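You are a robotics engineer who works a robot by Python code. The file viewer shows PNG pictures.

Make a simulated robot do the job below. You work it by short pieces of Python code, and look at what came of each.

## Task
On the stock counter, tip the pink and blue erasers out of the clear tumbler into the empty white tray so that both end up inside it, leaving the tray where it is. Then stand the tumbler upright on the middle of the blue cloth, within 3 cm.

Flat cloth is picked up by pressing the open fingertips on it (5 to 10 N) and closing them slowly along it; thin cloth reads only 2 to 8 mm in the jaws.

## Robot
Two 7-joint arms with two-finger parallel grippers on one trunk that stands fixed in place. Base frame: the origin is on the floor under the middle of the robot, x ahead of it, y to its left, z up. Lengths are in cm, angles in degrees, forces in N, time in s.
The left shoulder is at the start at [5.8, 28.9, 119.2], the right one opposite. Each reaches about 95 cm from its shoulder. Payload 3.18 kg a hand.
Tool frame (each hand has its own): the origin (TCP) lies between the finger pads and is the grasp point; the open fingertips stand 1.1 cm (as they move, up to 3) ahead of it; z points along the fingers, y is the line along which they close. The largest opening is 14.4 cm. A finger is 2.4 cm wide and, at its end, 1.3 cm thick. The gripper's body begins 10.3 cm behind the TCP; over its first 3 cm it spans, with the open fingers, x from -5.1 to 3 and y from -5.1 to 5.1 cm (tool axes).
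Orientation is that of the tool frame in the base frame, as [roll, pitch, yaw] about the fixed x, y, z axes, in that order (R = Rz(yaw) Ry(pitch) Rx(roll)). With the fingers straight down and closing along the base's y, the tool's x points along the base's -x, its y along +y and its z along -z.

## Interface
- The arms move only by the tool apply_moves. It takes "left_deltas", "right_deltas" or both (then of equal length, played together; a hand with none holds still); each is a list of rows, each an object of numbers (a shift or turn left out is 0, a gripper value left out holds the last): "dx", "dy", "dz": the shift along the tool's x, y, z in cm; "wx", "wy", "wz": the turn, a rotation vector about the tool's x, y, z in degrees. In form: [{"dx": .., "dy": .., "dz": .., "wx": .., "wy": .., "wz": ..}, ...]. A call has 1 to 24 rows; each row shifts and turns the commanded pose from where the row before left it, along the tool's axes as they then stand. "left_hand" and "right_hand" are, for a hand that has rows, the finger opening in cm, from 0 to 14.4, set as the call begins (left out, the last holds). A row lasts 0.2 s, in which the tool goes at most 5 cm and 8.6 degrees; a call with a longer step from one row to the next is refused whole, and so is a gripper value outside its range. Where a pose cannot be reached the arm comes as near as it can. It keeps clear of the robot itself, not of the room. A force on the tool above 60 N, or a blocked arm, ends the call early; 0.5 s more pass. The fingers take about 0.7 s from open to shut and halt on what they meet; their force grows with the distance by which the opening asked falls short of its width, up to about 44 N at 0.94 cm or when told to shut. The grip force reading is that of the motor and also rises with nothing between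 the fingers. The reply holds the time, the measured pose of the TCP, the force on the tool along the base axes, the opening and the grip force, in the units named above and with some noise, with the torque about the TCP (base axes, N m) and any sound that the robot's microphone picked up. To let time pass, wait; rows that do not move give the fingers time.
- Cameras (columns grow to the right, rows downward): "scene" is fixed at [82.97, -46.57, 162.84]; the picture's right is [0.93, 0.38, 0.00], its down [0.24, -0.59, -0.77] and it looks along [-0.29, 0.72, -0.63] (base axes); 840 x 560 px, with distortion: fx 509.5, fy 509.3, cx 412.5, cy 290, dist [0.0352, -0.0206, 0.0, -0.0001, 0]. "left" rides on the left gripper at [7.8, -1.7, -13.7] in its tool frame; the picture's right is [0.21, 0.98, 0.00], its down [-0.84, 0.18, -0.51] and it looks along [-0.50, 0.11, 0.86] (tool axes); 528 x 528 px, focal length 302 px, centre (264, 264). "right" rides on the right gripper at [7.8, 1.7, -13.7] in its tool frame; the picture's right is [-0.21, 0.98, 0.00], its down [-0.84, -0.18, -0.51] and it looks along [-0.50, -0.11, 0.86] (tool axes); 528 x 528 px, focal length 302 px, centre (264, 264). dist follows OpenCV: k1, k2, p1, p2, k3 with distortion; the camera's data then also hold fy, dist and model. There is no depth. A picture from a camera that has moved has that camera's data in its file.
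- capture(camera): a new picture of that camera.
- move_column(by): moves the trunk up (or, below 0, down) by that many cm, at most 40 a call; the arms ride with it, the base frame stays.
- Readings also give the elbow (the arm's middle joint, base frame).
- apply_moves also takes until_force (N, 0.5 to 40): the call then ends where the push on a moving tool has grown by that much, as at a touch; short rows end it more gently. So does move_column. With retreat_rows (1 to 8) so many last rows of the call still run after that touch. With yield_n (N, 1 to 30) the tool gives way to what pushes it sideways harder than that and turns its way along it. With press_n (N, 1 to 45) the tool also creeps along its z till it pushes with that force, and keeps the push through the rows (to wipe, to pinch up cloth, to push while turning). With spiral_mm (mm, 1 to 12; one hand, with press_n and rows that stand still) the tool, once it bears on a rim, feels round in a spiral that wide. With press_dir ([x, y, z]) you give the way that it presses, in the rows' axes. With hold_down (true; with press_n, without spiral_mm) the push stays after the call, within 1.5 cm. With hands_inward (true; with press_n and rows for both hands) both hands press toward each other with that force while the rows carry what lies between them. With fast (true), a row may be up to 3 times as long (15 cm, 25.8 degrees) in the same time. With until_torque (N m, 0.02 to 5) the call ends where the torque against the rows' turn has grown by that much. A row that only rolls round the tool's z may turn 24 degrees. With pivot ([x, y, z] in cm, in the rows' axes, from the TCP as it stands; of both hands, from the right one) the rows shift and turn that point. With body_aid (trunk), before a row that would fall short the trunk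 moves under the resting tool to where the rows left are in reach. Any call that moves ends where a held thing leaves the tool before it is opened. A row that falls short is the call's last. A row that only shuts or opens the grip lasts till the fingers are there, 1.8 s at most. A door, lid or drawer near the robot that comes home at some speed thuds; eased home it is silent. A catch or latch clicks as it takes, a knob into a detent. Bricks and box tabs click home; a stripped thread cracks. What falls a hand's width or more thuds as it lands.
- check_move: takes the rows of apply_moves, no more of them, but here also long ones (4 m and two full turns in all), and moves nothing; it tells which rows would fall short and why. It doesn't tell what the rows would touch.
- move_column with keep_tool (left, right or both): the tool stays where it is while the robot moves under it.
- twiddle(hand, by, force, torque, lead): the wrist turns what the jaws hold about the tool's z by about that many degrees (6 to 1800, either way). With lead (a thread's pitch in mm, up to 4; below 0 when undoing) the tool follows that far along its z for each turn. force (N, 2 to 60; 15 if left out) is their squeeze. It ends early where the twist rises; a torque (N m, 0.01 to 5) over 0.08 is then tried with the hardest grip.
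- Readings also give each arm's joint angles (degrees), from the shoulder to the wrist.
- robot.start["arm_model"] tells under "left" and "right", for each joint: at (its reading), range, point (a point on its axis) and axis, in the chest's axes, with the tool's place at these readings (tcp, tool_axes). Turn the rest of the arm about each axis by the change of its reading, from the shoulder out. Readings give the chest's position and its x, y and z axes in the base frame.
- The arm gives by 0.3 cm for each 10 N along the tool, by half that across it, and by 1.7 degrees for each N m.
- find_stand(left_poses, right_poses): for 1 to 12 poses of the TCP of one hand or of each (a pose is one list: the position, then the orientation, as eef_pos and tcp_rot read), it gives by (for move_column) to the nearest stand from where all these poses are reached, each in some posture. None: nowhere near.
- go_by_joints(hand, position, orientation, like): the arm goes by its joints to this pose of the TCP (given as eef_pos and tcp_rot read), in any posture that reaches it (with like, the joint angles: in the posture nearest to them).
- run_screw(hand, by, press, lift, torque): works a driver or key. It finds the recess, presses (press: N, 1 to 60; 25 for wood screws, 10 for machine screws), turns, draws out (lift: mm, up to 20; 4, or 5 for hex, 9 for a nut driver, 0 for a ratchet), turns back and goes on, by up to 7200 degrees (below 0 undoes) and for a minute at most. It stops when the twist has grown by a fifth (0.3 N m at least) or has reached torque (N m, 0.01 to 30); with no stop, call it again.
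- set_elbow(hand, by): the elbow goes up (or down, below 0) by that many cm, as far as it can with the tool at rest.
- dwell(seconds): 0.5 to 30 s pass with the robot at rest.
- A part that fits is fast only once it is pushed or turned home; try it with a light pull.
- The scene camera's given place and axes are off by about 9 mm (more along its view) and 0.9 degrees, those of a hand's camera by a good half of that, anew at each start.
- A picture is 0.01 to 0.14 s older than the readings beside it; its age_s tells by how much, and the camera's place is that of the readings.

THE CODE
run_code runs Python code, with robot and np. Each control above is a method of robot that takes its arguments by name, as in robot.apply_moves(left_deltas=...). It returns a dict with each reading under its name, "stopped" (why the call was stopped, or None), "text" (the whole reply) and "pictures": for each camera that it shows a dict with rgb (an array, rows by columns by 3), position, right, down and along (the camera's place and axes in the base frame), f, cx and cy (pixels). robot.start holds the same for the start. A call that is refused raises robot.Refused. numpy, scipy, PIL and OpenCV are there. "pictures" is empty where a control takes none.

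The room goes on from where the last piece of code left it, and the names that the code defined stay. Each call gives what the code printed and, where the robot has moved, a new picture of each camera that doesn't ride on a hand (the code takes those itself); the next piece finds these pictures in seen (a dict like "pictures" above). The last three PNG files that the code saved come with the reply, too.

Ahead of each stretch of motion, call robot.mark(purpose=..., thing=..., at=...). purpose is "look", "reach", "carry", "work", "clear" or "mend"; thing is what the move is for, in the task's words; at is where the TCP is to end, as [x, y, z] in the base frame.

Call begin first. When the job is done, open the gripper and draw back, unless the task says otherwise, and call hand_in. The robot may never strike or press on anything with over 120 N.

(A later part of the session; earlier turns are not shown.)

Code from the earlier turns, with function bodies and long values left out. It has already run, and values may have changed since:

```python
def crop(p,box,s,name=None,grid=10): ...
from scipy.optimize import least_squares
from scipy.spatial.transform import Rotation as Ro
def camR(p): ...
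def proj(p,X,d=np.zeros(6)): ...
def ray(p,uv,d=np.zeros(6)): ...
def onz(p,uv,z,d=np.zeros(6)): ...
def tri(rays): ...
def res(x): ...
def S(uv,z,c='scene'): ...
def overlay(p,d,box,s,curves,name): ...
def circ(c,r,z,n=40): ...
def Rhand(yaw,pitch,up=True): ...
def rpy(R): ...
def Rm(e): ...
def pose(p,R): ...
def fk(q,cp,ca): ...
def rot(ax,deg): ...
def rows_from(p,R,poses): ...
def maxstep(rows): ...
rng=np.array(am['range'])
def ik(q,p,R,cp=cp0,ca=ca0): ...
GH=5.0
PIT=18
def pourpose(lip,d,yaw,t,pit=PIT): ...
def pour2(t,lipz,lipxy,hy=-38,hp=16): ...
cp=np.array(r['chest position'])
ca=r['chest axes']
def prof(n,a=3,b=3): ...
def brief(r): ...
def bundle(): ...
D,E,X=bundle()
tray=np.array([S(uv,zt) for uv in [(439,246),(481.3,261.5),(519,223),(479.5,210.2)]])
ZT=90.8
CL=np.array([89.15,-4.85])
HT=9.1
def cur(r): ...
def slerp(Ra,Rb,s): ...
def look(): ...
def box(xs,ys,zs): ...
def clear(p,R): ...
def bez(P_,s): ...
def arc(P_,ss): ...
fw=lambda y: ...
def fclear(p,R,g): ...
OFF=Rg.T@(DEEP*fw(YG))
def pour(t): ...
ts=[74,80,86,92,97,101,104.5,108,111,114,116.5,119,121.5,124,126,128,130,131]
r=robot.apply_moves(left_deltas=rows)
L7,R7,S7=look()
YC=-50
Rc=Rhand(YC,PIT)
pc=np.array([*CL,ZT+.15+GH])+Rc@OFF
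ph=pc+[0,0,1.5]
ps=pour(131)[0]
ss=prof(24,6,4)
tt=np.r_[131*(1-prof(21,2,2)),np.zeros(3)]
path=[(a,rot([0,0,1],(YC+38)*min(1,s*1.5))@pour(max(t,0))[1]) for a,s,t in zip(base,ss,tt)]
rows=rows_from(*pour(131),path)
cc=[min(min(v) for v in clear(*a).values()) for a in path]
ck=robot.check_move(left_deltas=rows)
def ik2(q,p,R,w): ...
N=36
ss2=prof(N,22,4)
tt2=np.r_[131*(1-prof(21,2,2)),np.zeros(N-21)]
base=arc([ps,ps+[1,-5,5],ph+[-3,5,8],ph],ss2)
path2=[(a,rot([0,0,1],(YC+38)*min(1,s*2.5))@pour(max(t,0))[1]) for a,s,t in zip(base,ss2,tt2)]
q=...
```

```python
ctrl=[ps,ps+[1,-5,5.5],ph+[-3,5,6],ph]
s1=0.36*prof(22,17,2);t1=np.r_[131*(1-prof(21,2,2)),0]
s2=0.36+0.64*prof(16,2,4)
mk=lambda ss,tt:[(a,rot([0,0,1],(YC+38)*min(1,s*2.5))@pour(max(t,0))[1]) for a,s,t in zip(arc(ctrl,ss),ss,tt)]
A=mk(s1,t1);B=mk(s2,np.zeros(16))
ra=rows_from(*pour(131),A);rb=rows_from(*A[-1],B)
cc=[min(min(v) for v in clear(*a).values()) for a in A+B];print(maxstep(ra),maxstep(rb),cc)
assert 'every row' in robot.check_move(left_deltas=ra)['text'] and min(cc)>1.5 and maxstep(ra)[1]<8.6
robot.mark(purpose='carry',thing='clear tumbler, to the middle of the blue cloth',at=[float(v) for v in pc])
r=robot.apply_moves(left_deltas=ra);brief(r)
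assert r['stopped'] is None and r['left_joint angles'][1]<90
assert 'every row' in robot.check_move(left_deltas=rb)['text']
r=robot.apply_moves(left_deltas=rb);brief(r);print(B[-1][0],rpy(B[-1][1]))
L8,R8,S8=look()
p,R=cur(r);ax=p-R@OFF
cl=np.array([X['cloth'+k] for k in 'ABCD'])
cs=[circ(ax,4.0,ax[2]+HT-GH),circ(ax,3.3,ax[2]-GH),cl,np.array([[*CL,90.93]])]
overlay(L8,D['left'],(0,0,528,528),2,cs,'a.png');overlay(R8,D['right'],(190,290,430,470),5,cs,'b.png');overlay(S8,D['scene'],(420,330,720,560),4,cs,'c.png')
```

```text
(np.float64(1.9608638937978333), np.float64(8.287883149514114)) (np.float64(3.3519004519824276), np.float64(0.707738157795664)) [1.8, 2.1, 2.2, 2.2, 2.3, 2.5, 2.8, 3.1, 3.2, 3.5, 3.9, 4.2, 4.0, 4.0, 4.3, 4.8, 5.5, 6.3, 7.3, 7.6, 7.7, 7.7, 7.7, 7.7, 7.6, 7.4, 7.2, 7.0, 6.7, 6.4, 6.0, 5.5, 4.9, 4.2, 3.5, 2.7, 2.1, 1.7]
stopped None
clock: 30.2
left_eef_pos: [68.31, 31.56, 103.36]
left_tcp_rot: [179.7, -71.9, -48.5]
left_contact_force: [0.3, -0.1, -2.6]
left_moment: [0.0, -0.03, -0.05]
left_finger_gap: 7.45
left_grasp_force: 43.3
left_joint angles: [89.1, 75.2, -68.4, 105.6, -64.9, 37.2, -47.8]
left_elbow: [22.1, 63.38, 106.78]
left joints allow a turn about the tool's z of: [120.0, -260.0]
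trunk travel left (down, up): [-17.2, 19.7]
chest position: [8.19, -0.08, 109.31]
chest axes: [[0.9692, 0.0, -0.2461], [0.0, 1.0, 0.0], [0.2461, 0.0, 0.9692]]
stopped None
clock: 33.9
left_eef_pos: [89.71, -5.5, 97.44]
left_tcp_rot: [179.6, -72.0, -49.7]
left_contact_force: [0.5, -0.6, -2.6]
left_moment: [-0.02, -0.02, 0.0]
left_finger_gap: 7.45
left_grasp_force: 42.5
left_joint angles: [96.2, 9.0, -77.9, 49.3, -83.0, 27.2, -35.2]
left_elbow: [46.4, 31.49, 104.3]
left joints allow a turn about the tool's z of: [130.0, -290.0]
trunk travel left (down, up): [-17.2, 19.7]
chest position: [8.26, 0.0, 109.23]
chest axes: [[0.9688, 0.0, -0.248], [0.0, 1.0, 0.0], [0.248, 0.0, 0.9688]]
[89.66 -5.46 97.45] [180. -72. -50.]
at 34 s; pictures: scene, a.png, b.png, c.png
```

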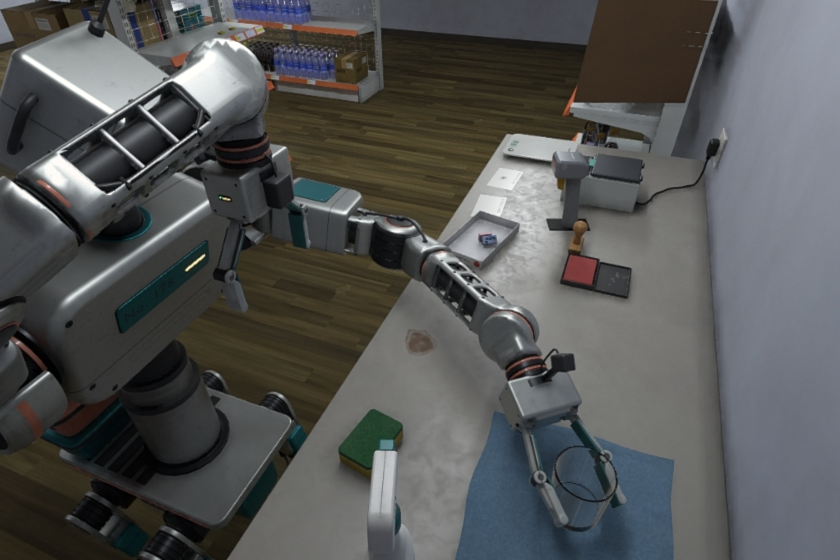

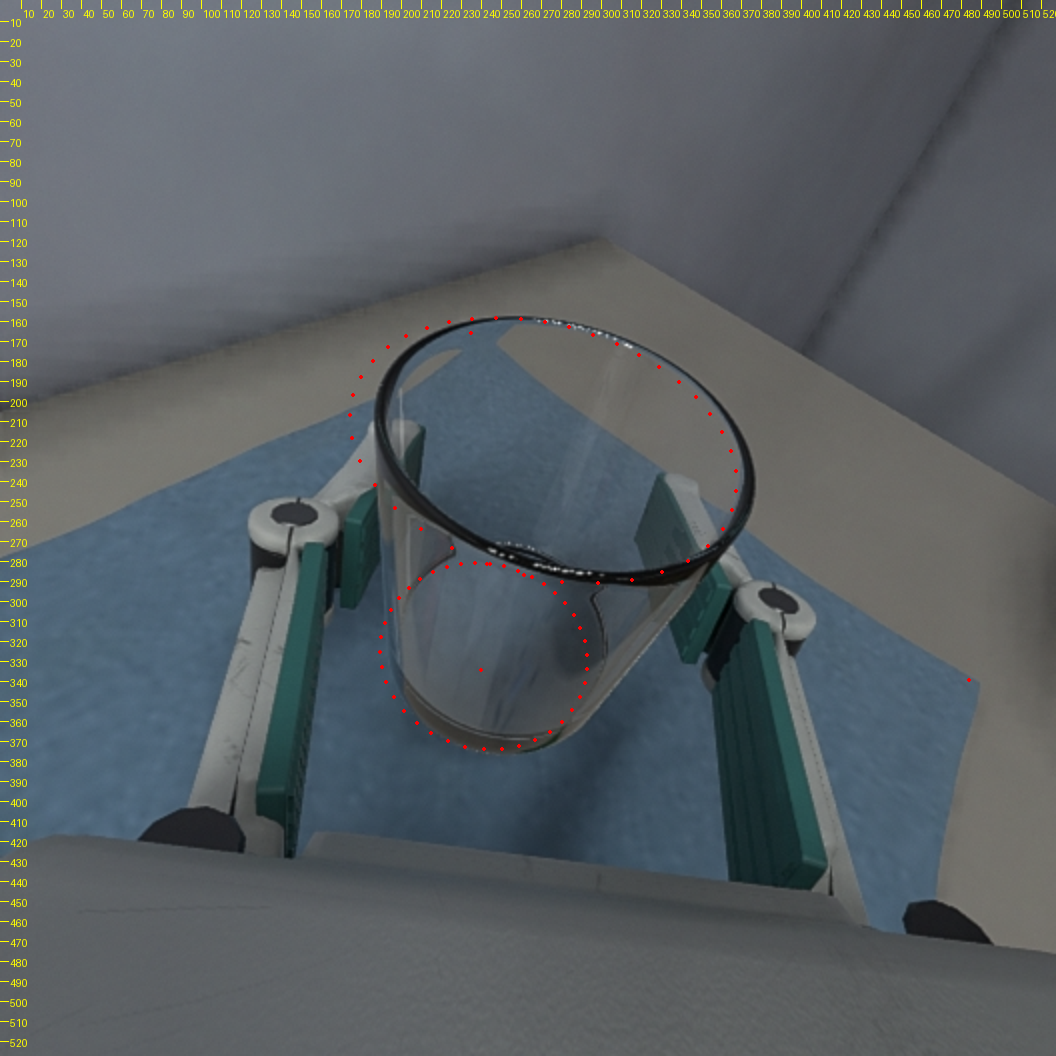

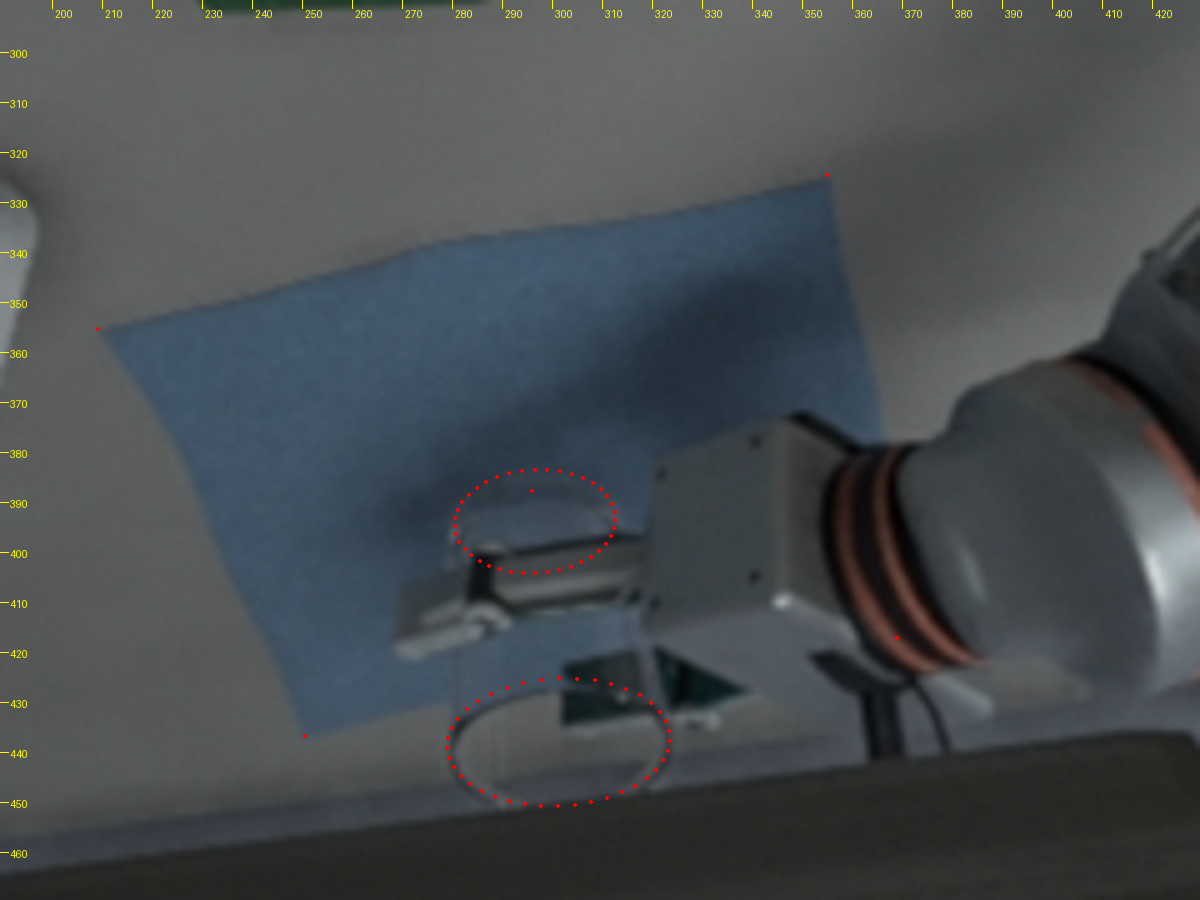

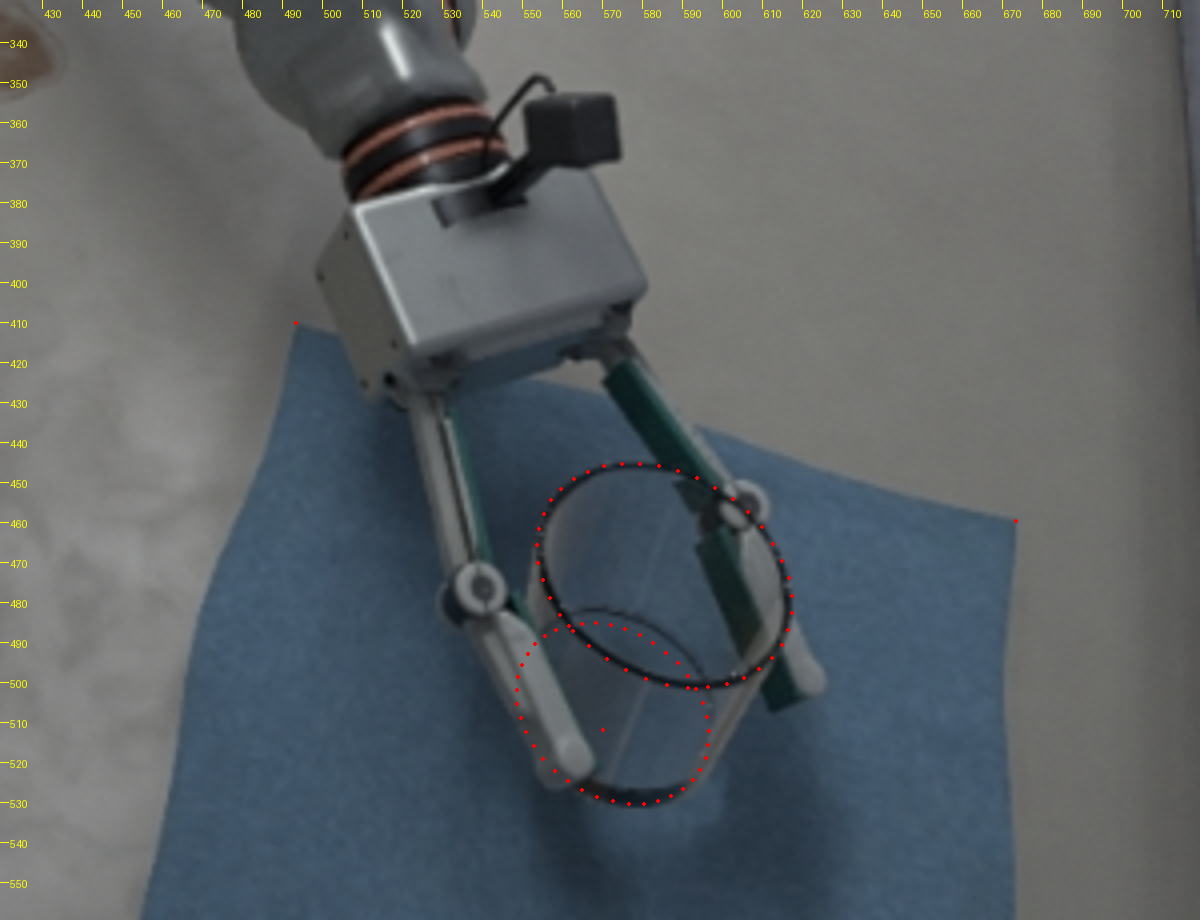

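```python
rows=rows_from(ph,Rc,[(ph-[0,0,z],Rc) for z in (.35,.7,1.0,1.2,1.35,1.5,1.62,1.74,1.86,1.98,2.1)])
robot.mark(purpose='carry',thing='clear tumbler, onto the middle of the blue cloth',at=[float(v) for v in pc])
r=robot.apply_moves(left_deltas=rows,until_force=3.5);brief(r)
L9,R9,S9=look()
crop(L9,(100,120,440,420),3,'a.png',50);crop(S9,(420,330,720,560),4,'c.png',20)
```

```text
stopped stopped in row 10 (left hand): the force on the tool changed by as much as was asked; the commanded pose now lies on the row's line, as far along as the tool got
clock: 36.4
left_eef_pos: [89.51, -5.34, 95.9]
left_tcp_rot: [179.6, -72.0, -49.8]
left_contact_force: [0.7, 0.6, 2.1]
left_moment: [0.0, -0.04, -0.02]
left_finger_gap: 7.45
left_grasp_force: 43.7
left_joint angles: [94.6, 9.0, -77.4, 49.2, -82.7, 26.4, -36.7]
left_elbow: [46.13, 31.56, 103.37]
left joints allow a turn about the tool's z of: [130.0, -290.0]
trunk travel left (down, up): [-17.2, 19.8]
chest position: [8.22, 0.0, 109.23]
chest axes: [[0.9688, 0.0, -0.2477], [0.0, 1.0, 0.0], [0.2477, 0.0, 0.9688]]
stopped in row 10 (left hand): the force on the tool changed by as much as was asked; the commanded pose now lies on the row's line, as far along as the tool got
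at 36 s; pictures: scene, a.png, c.png
```

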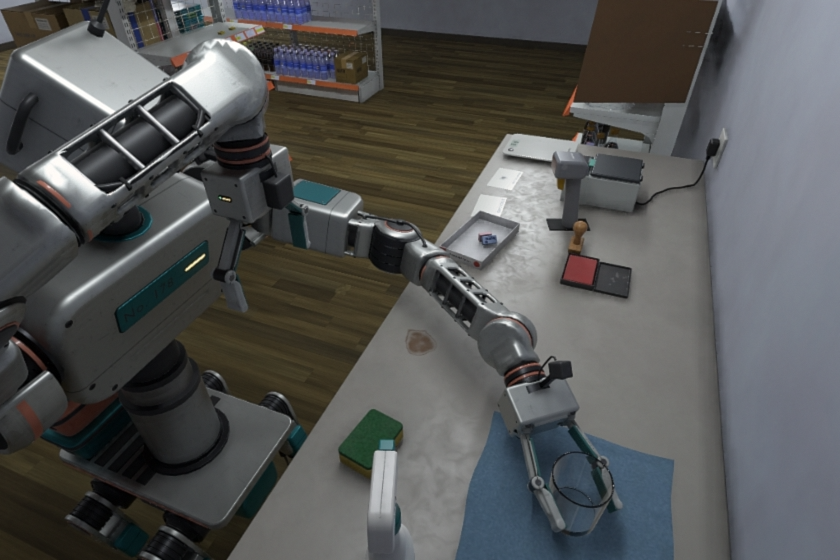

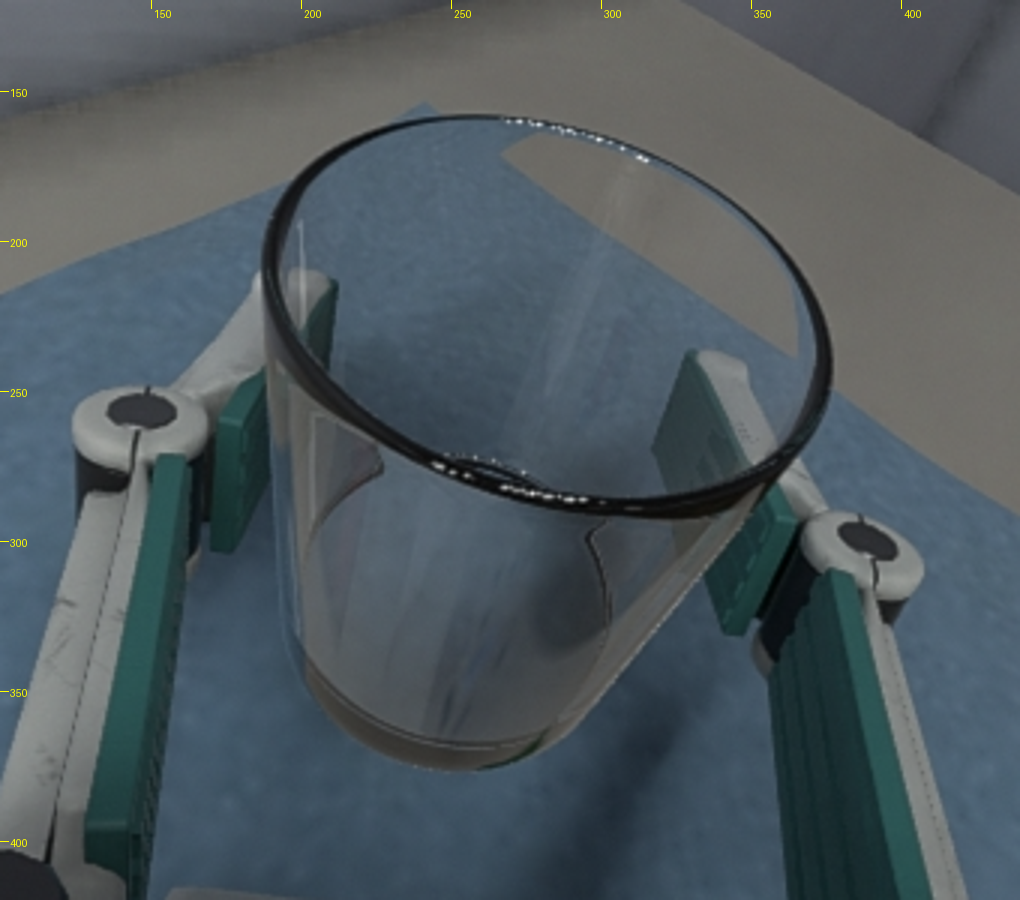

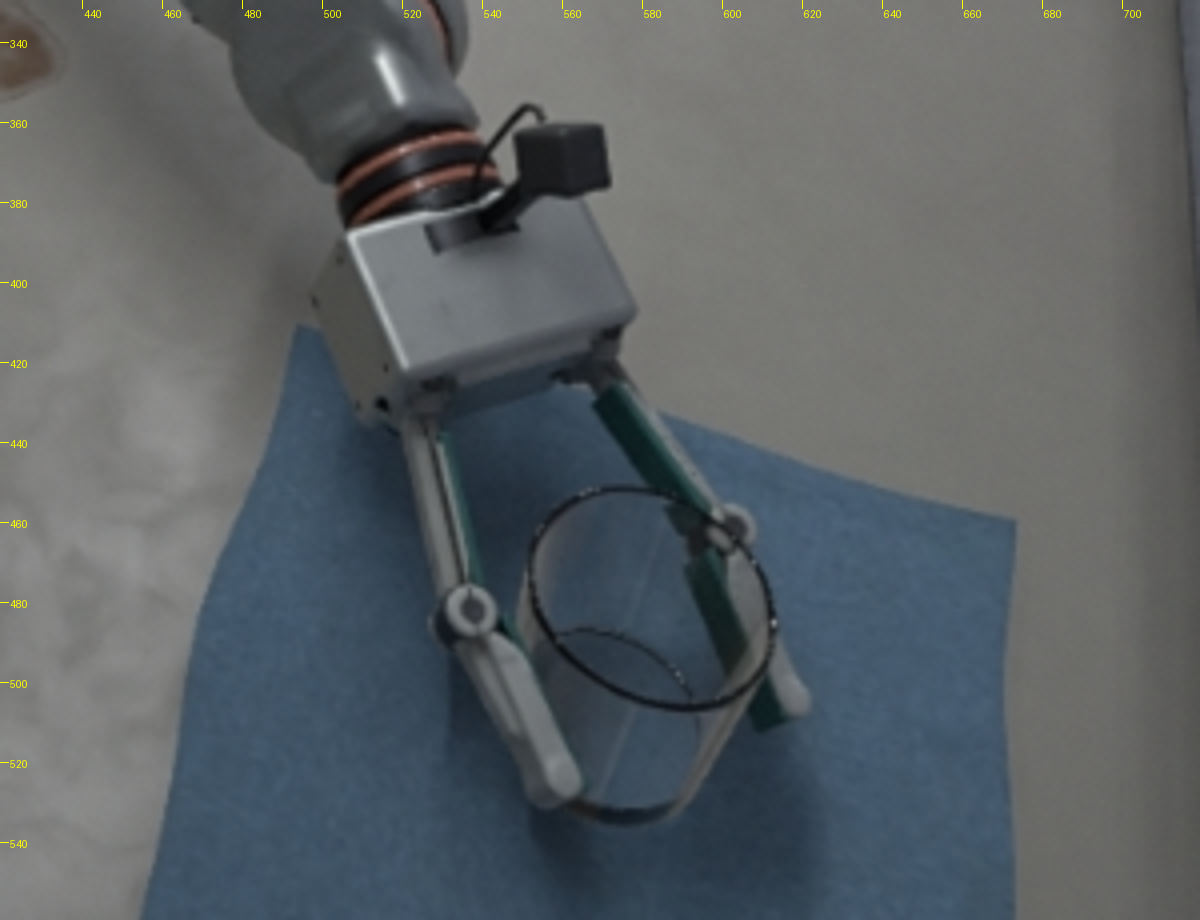

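```python
p,R=cur(r)
pend=p-17*R[:,2]+[0,0,7]
robot.mark(purpose='clear',thing='clear tumbler',at=[float(v) for v in pend])
r=robot.apply_moves(left_deltas=[{'dx':0}],left_hand=12.5);print(r['left_finger_gap'],r['left_contact_force'])
assert r['left_finger_gap']>11.5
rows=rows_from(p,R,[(a,R) for a in arc([p,p-10*R[:,2],pend],prof(9,2,2))]);print(maxstep(rows))
r=robot.apply_moves(left_deltas=rows);brief(r)
La,Ra,Sa=look()
cs=[circ(CL,4.0,100.0),circ(CL,3.3,90.93),cl]
overlay(La,D['left'],(0,0,528,528),2,cs,'a.png');overlay(Sa,D['scene'],(420,330,720,560),4,cs,'b.png');overlay(Sa,D['scene'],(425,185,545,285),9,[tray],'c.png')
```

```text
12.48 [0.2, -0.3, 0.5]
(np.float64(2.947292250524199), np.float64(0.0))
stopped None
clock: 40.0
left_eef_pos: [79.32, 6.79, 108.1]
left_tcp_rot: [179.5, -71.9, -49.6]
left_contact_force: [-0.6, 0.4, -1.0]
left_moment: [0.0, -0.01, -0.03]
left_finger_gap: 12.48
left_grasp_force: 0.1
left_joint angles: [108.4, 38.2, -84.7, 88.6, -96.2, 30.1, -5.9]
left_elbow: [40.88, 49.17, 111.01]
left joints allow a turn about the tool's z of: [160.0, -220.0]
trunk travel left (down, up): [-17.2, 19.8]
chest position: [8.25, 0.0, 109.22]
chest axes: [[0.9687, 0.0001, -0.2481], [-0.0001, 1.0, 0.0], [0.2481, 0.0, 0.9687]]
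at 40 s; pictures: scene, a.png, b.png, c.png
```

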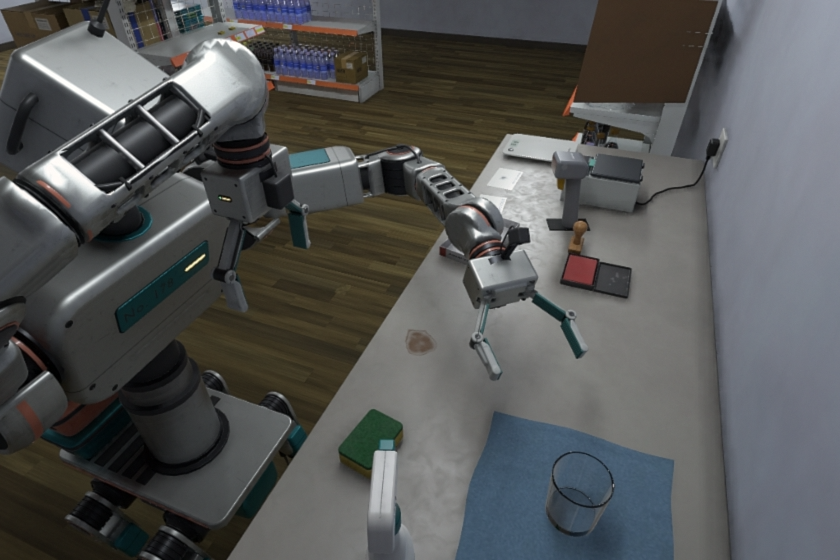

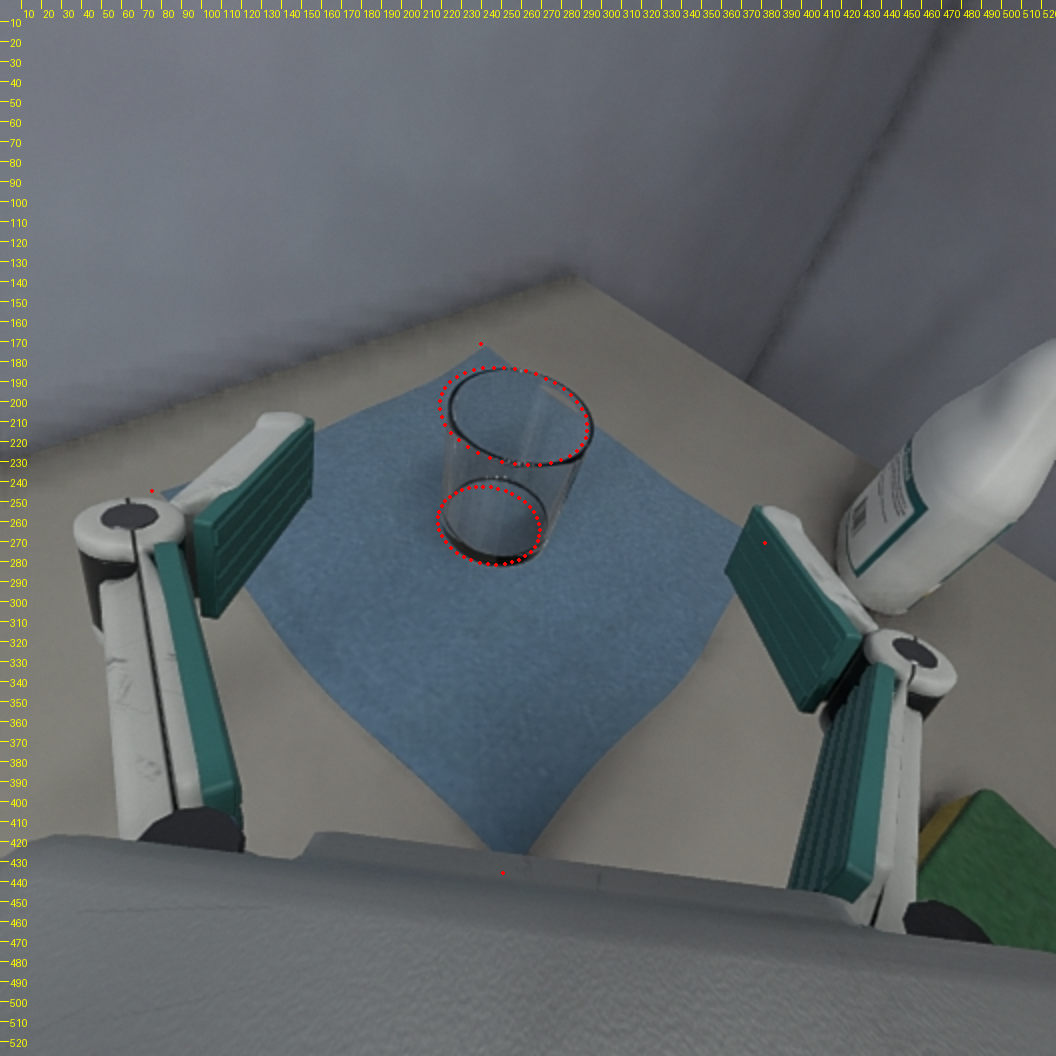

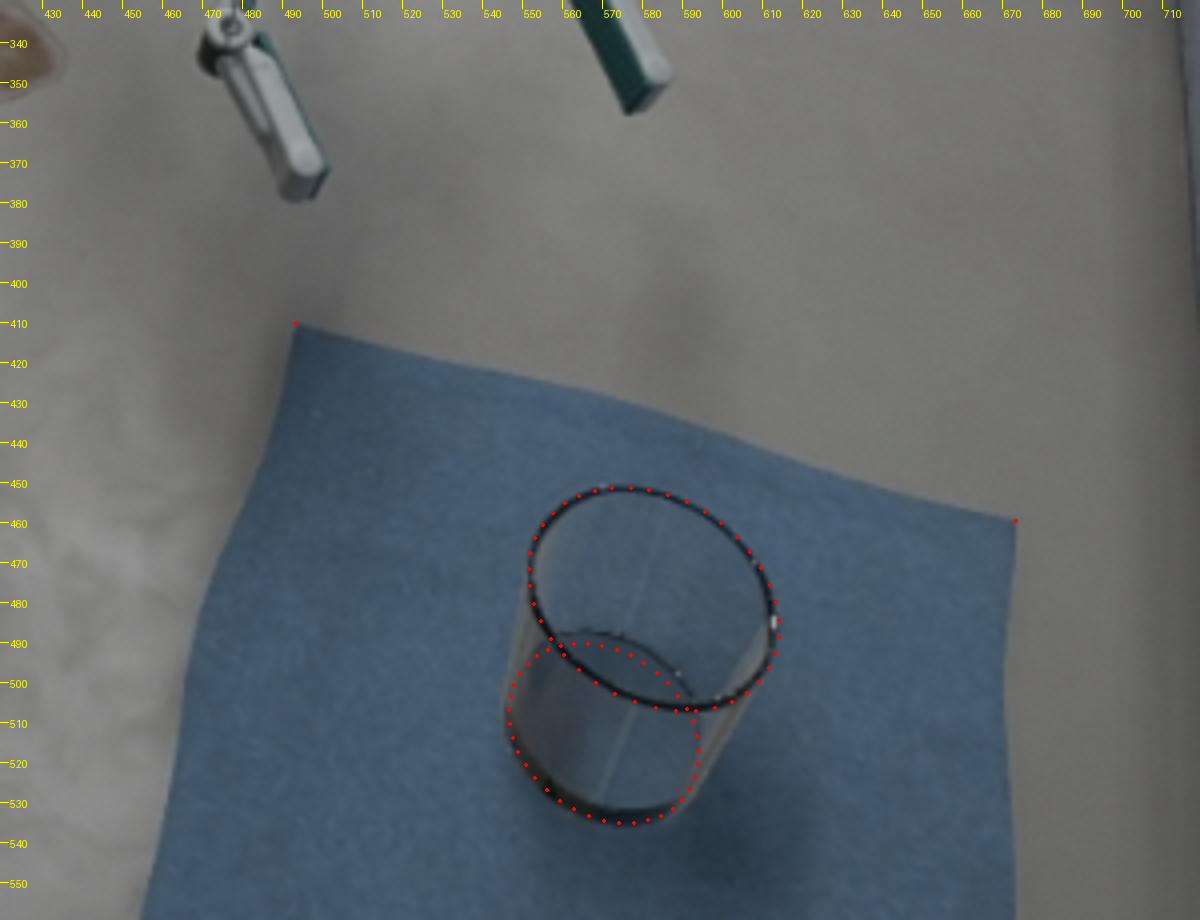

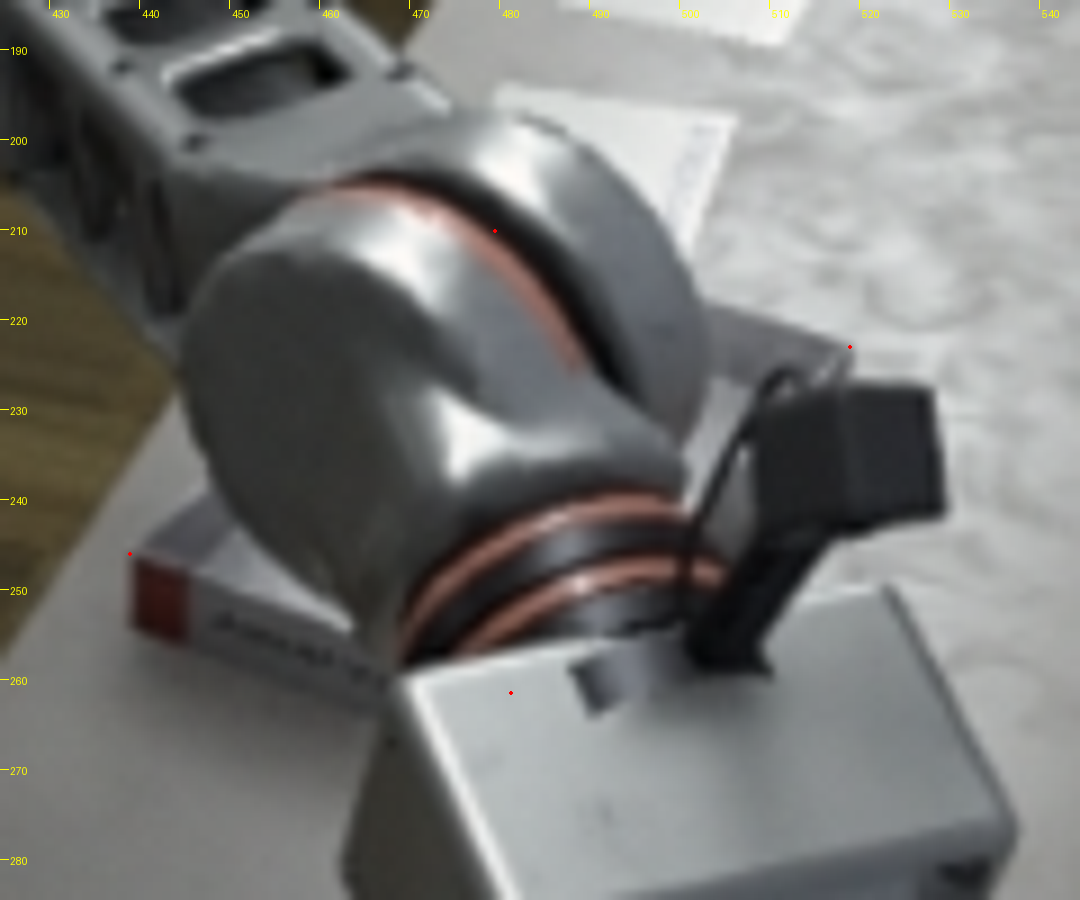

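```python
overlay(S9,D['scene'],(425,185,545,285),9,[tray],'c.png')
rp=np.array([S(u,100.0)[:2] for u in [(551.5,472),(575,450.5),(613.5,485),(592,507),(603,463),(562,494)]])
f=least_squares(lambda x:np.linalg.norm(rp-x[:2],axis=1)-x[2],[89,-5,4]);print(f.x,'off the cloth middle by',np.linalg.norm(f.x[:2]-cl.mean(0)[:2]))
```

```text
[89.09 -4.77  3.99] off the cloth middle by 0.41159427001118964
at 40 s; pictures: c.png
```

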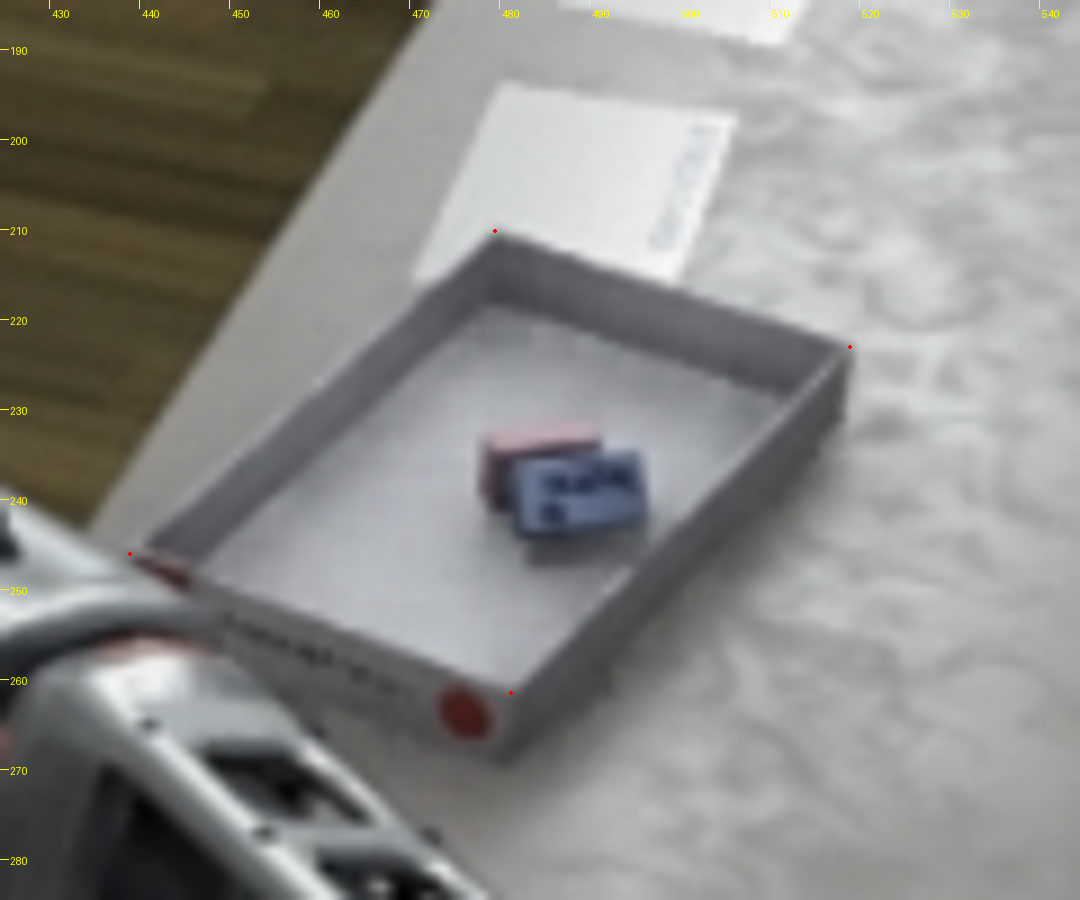

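Request:
hand_in()

```text
Handed in.
```

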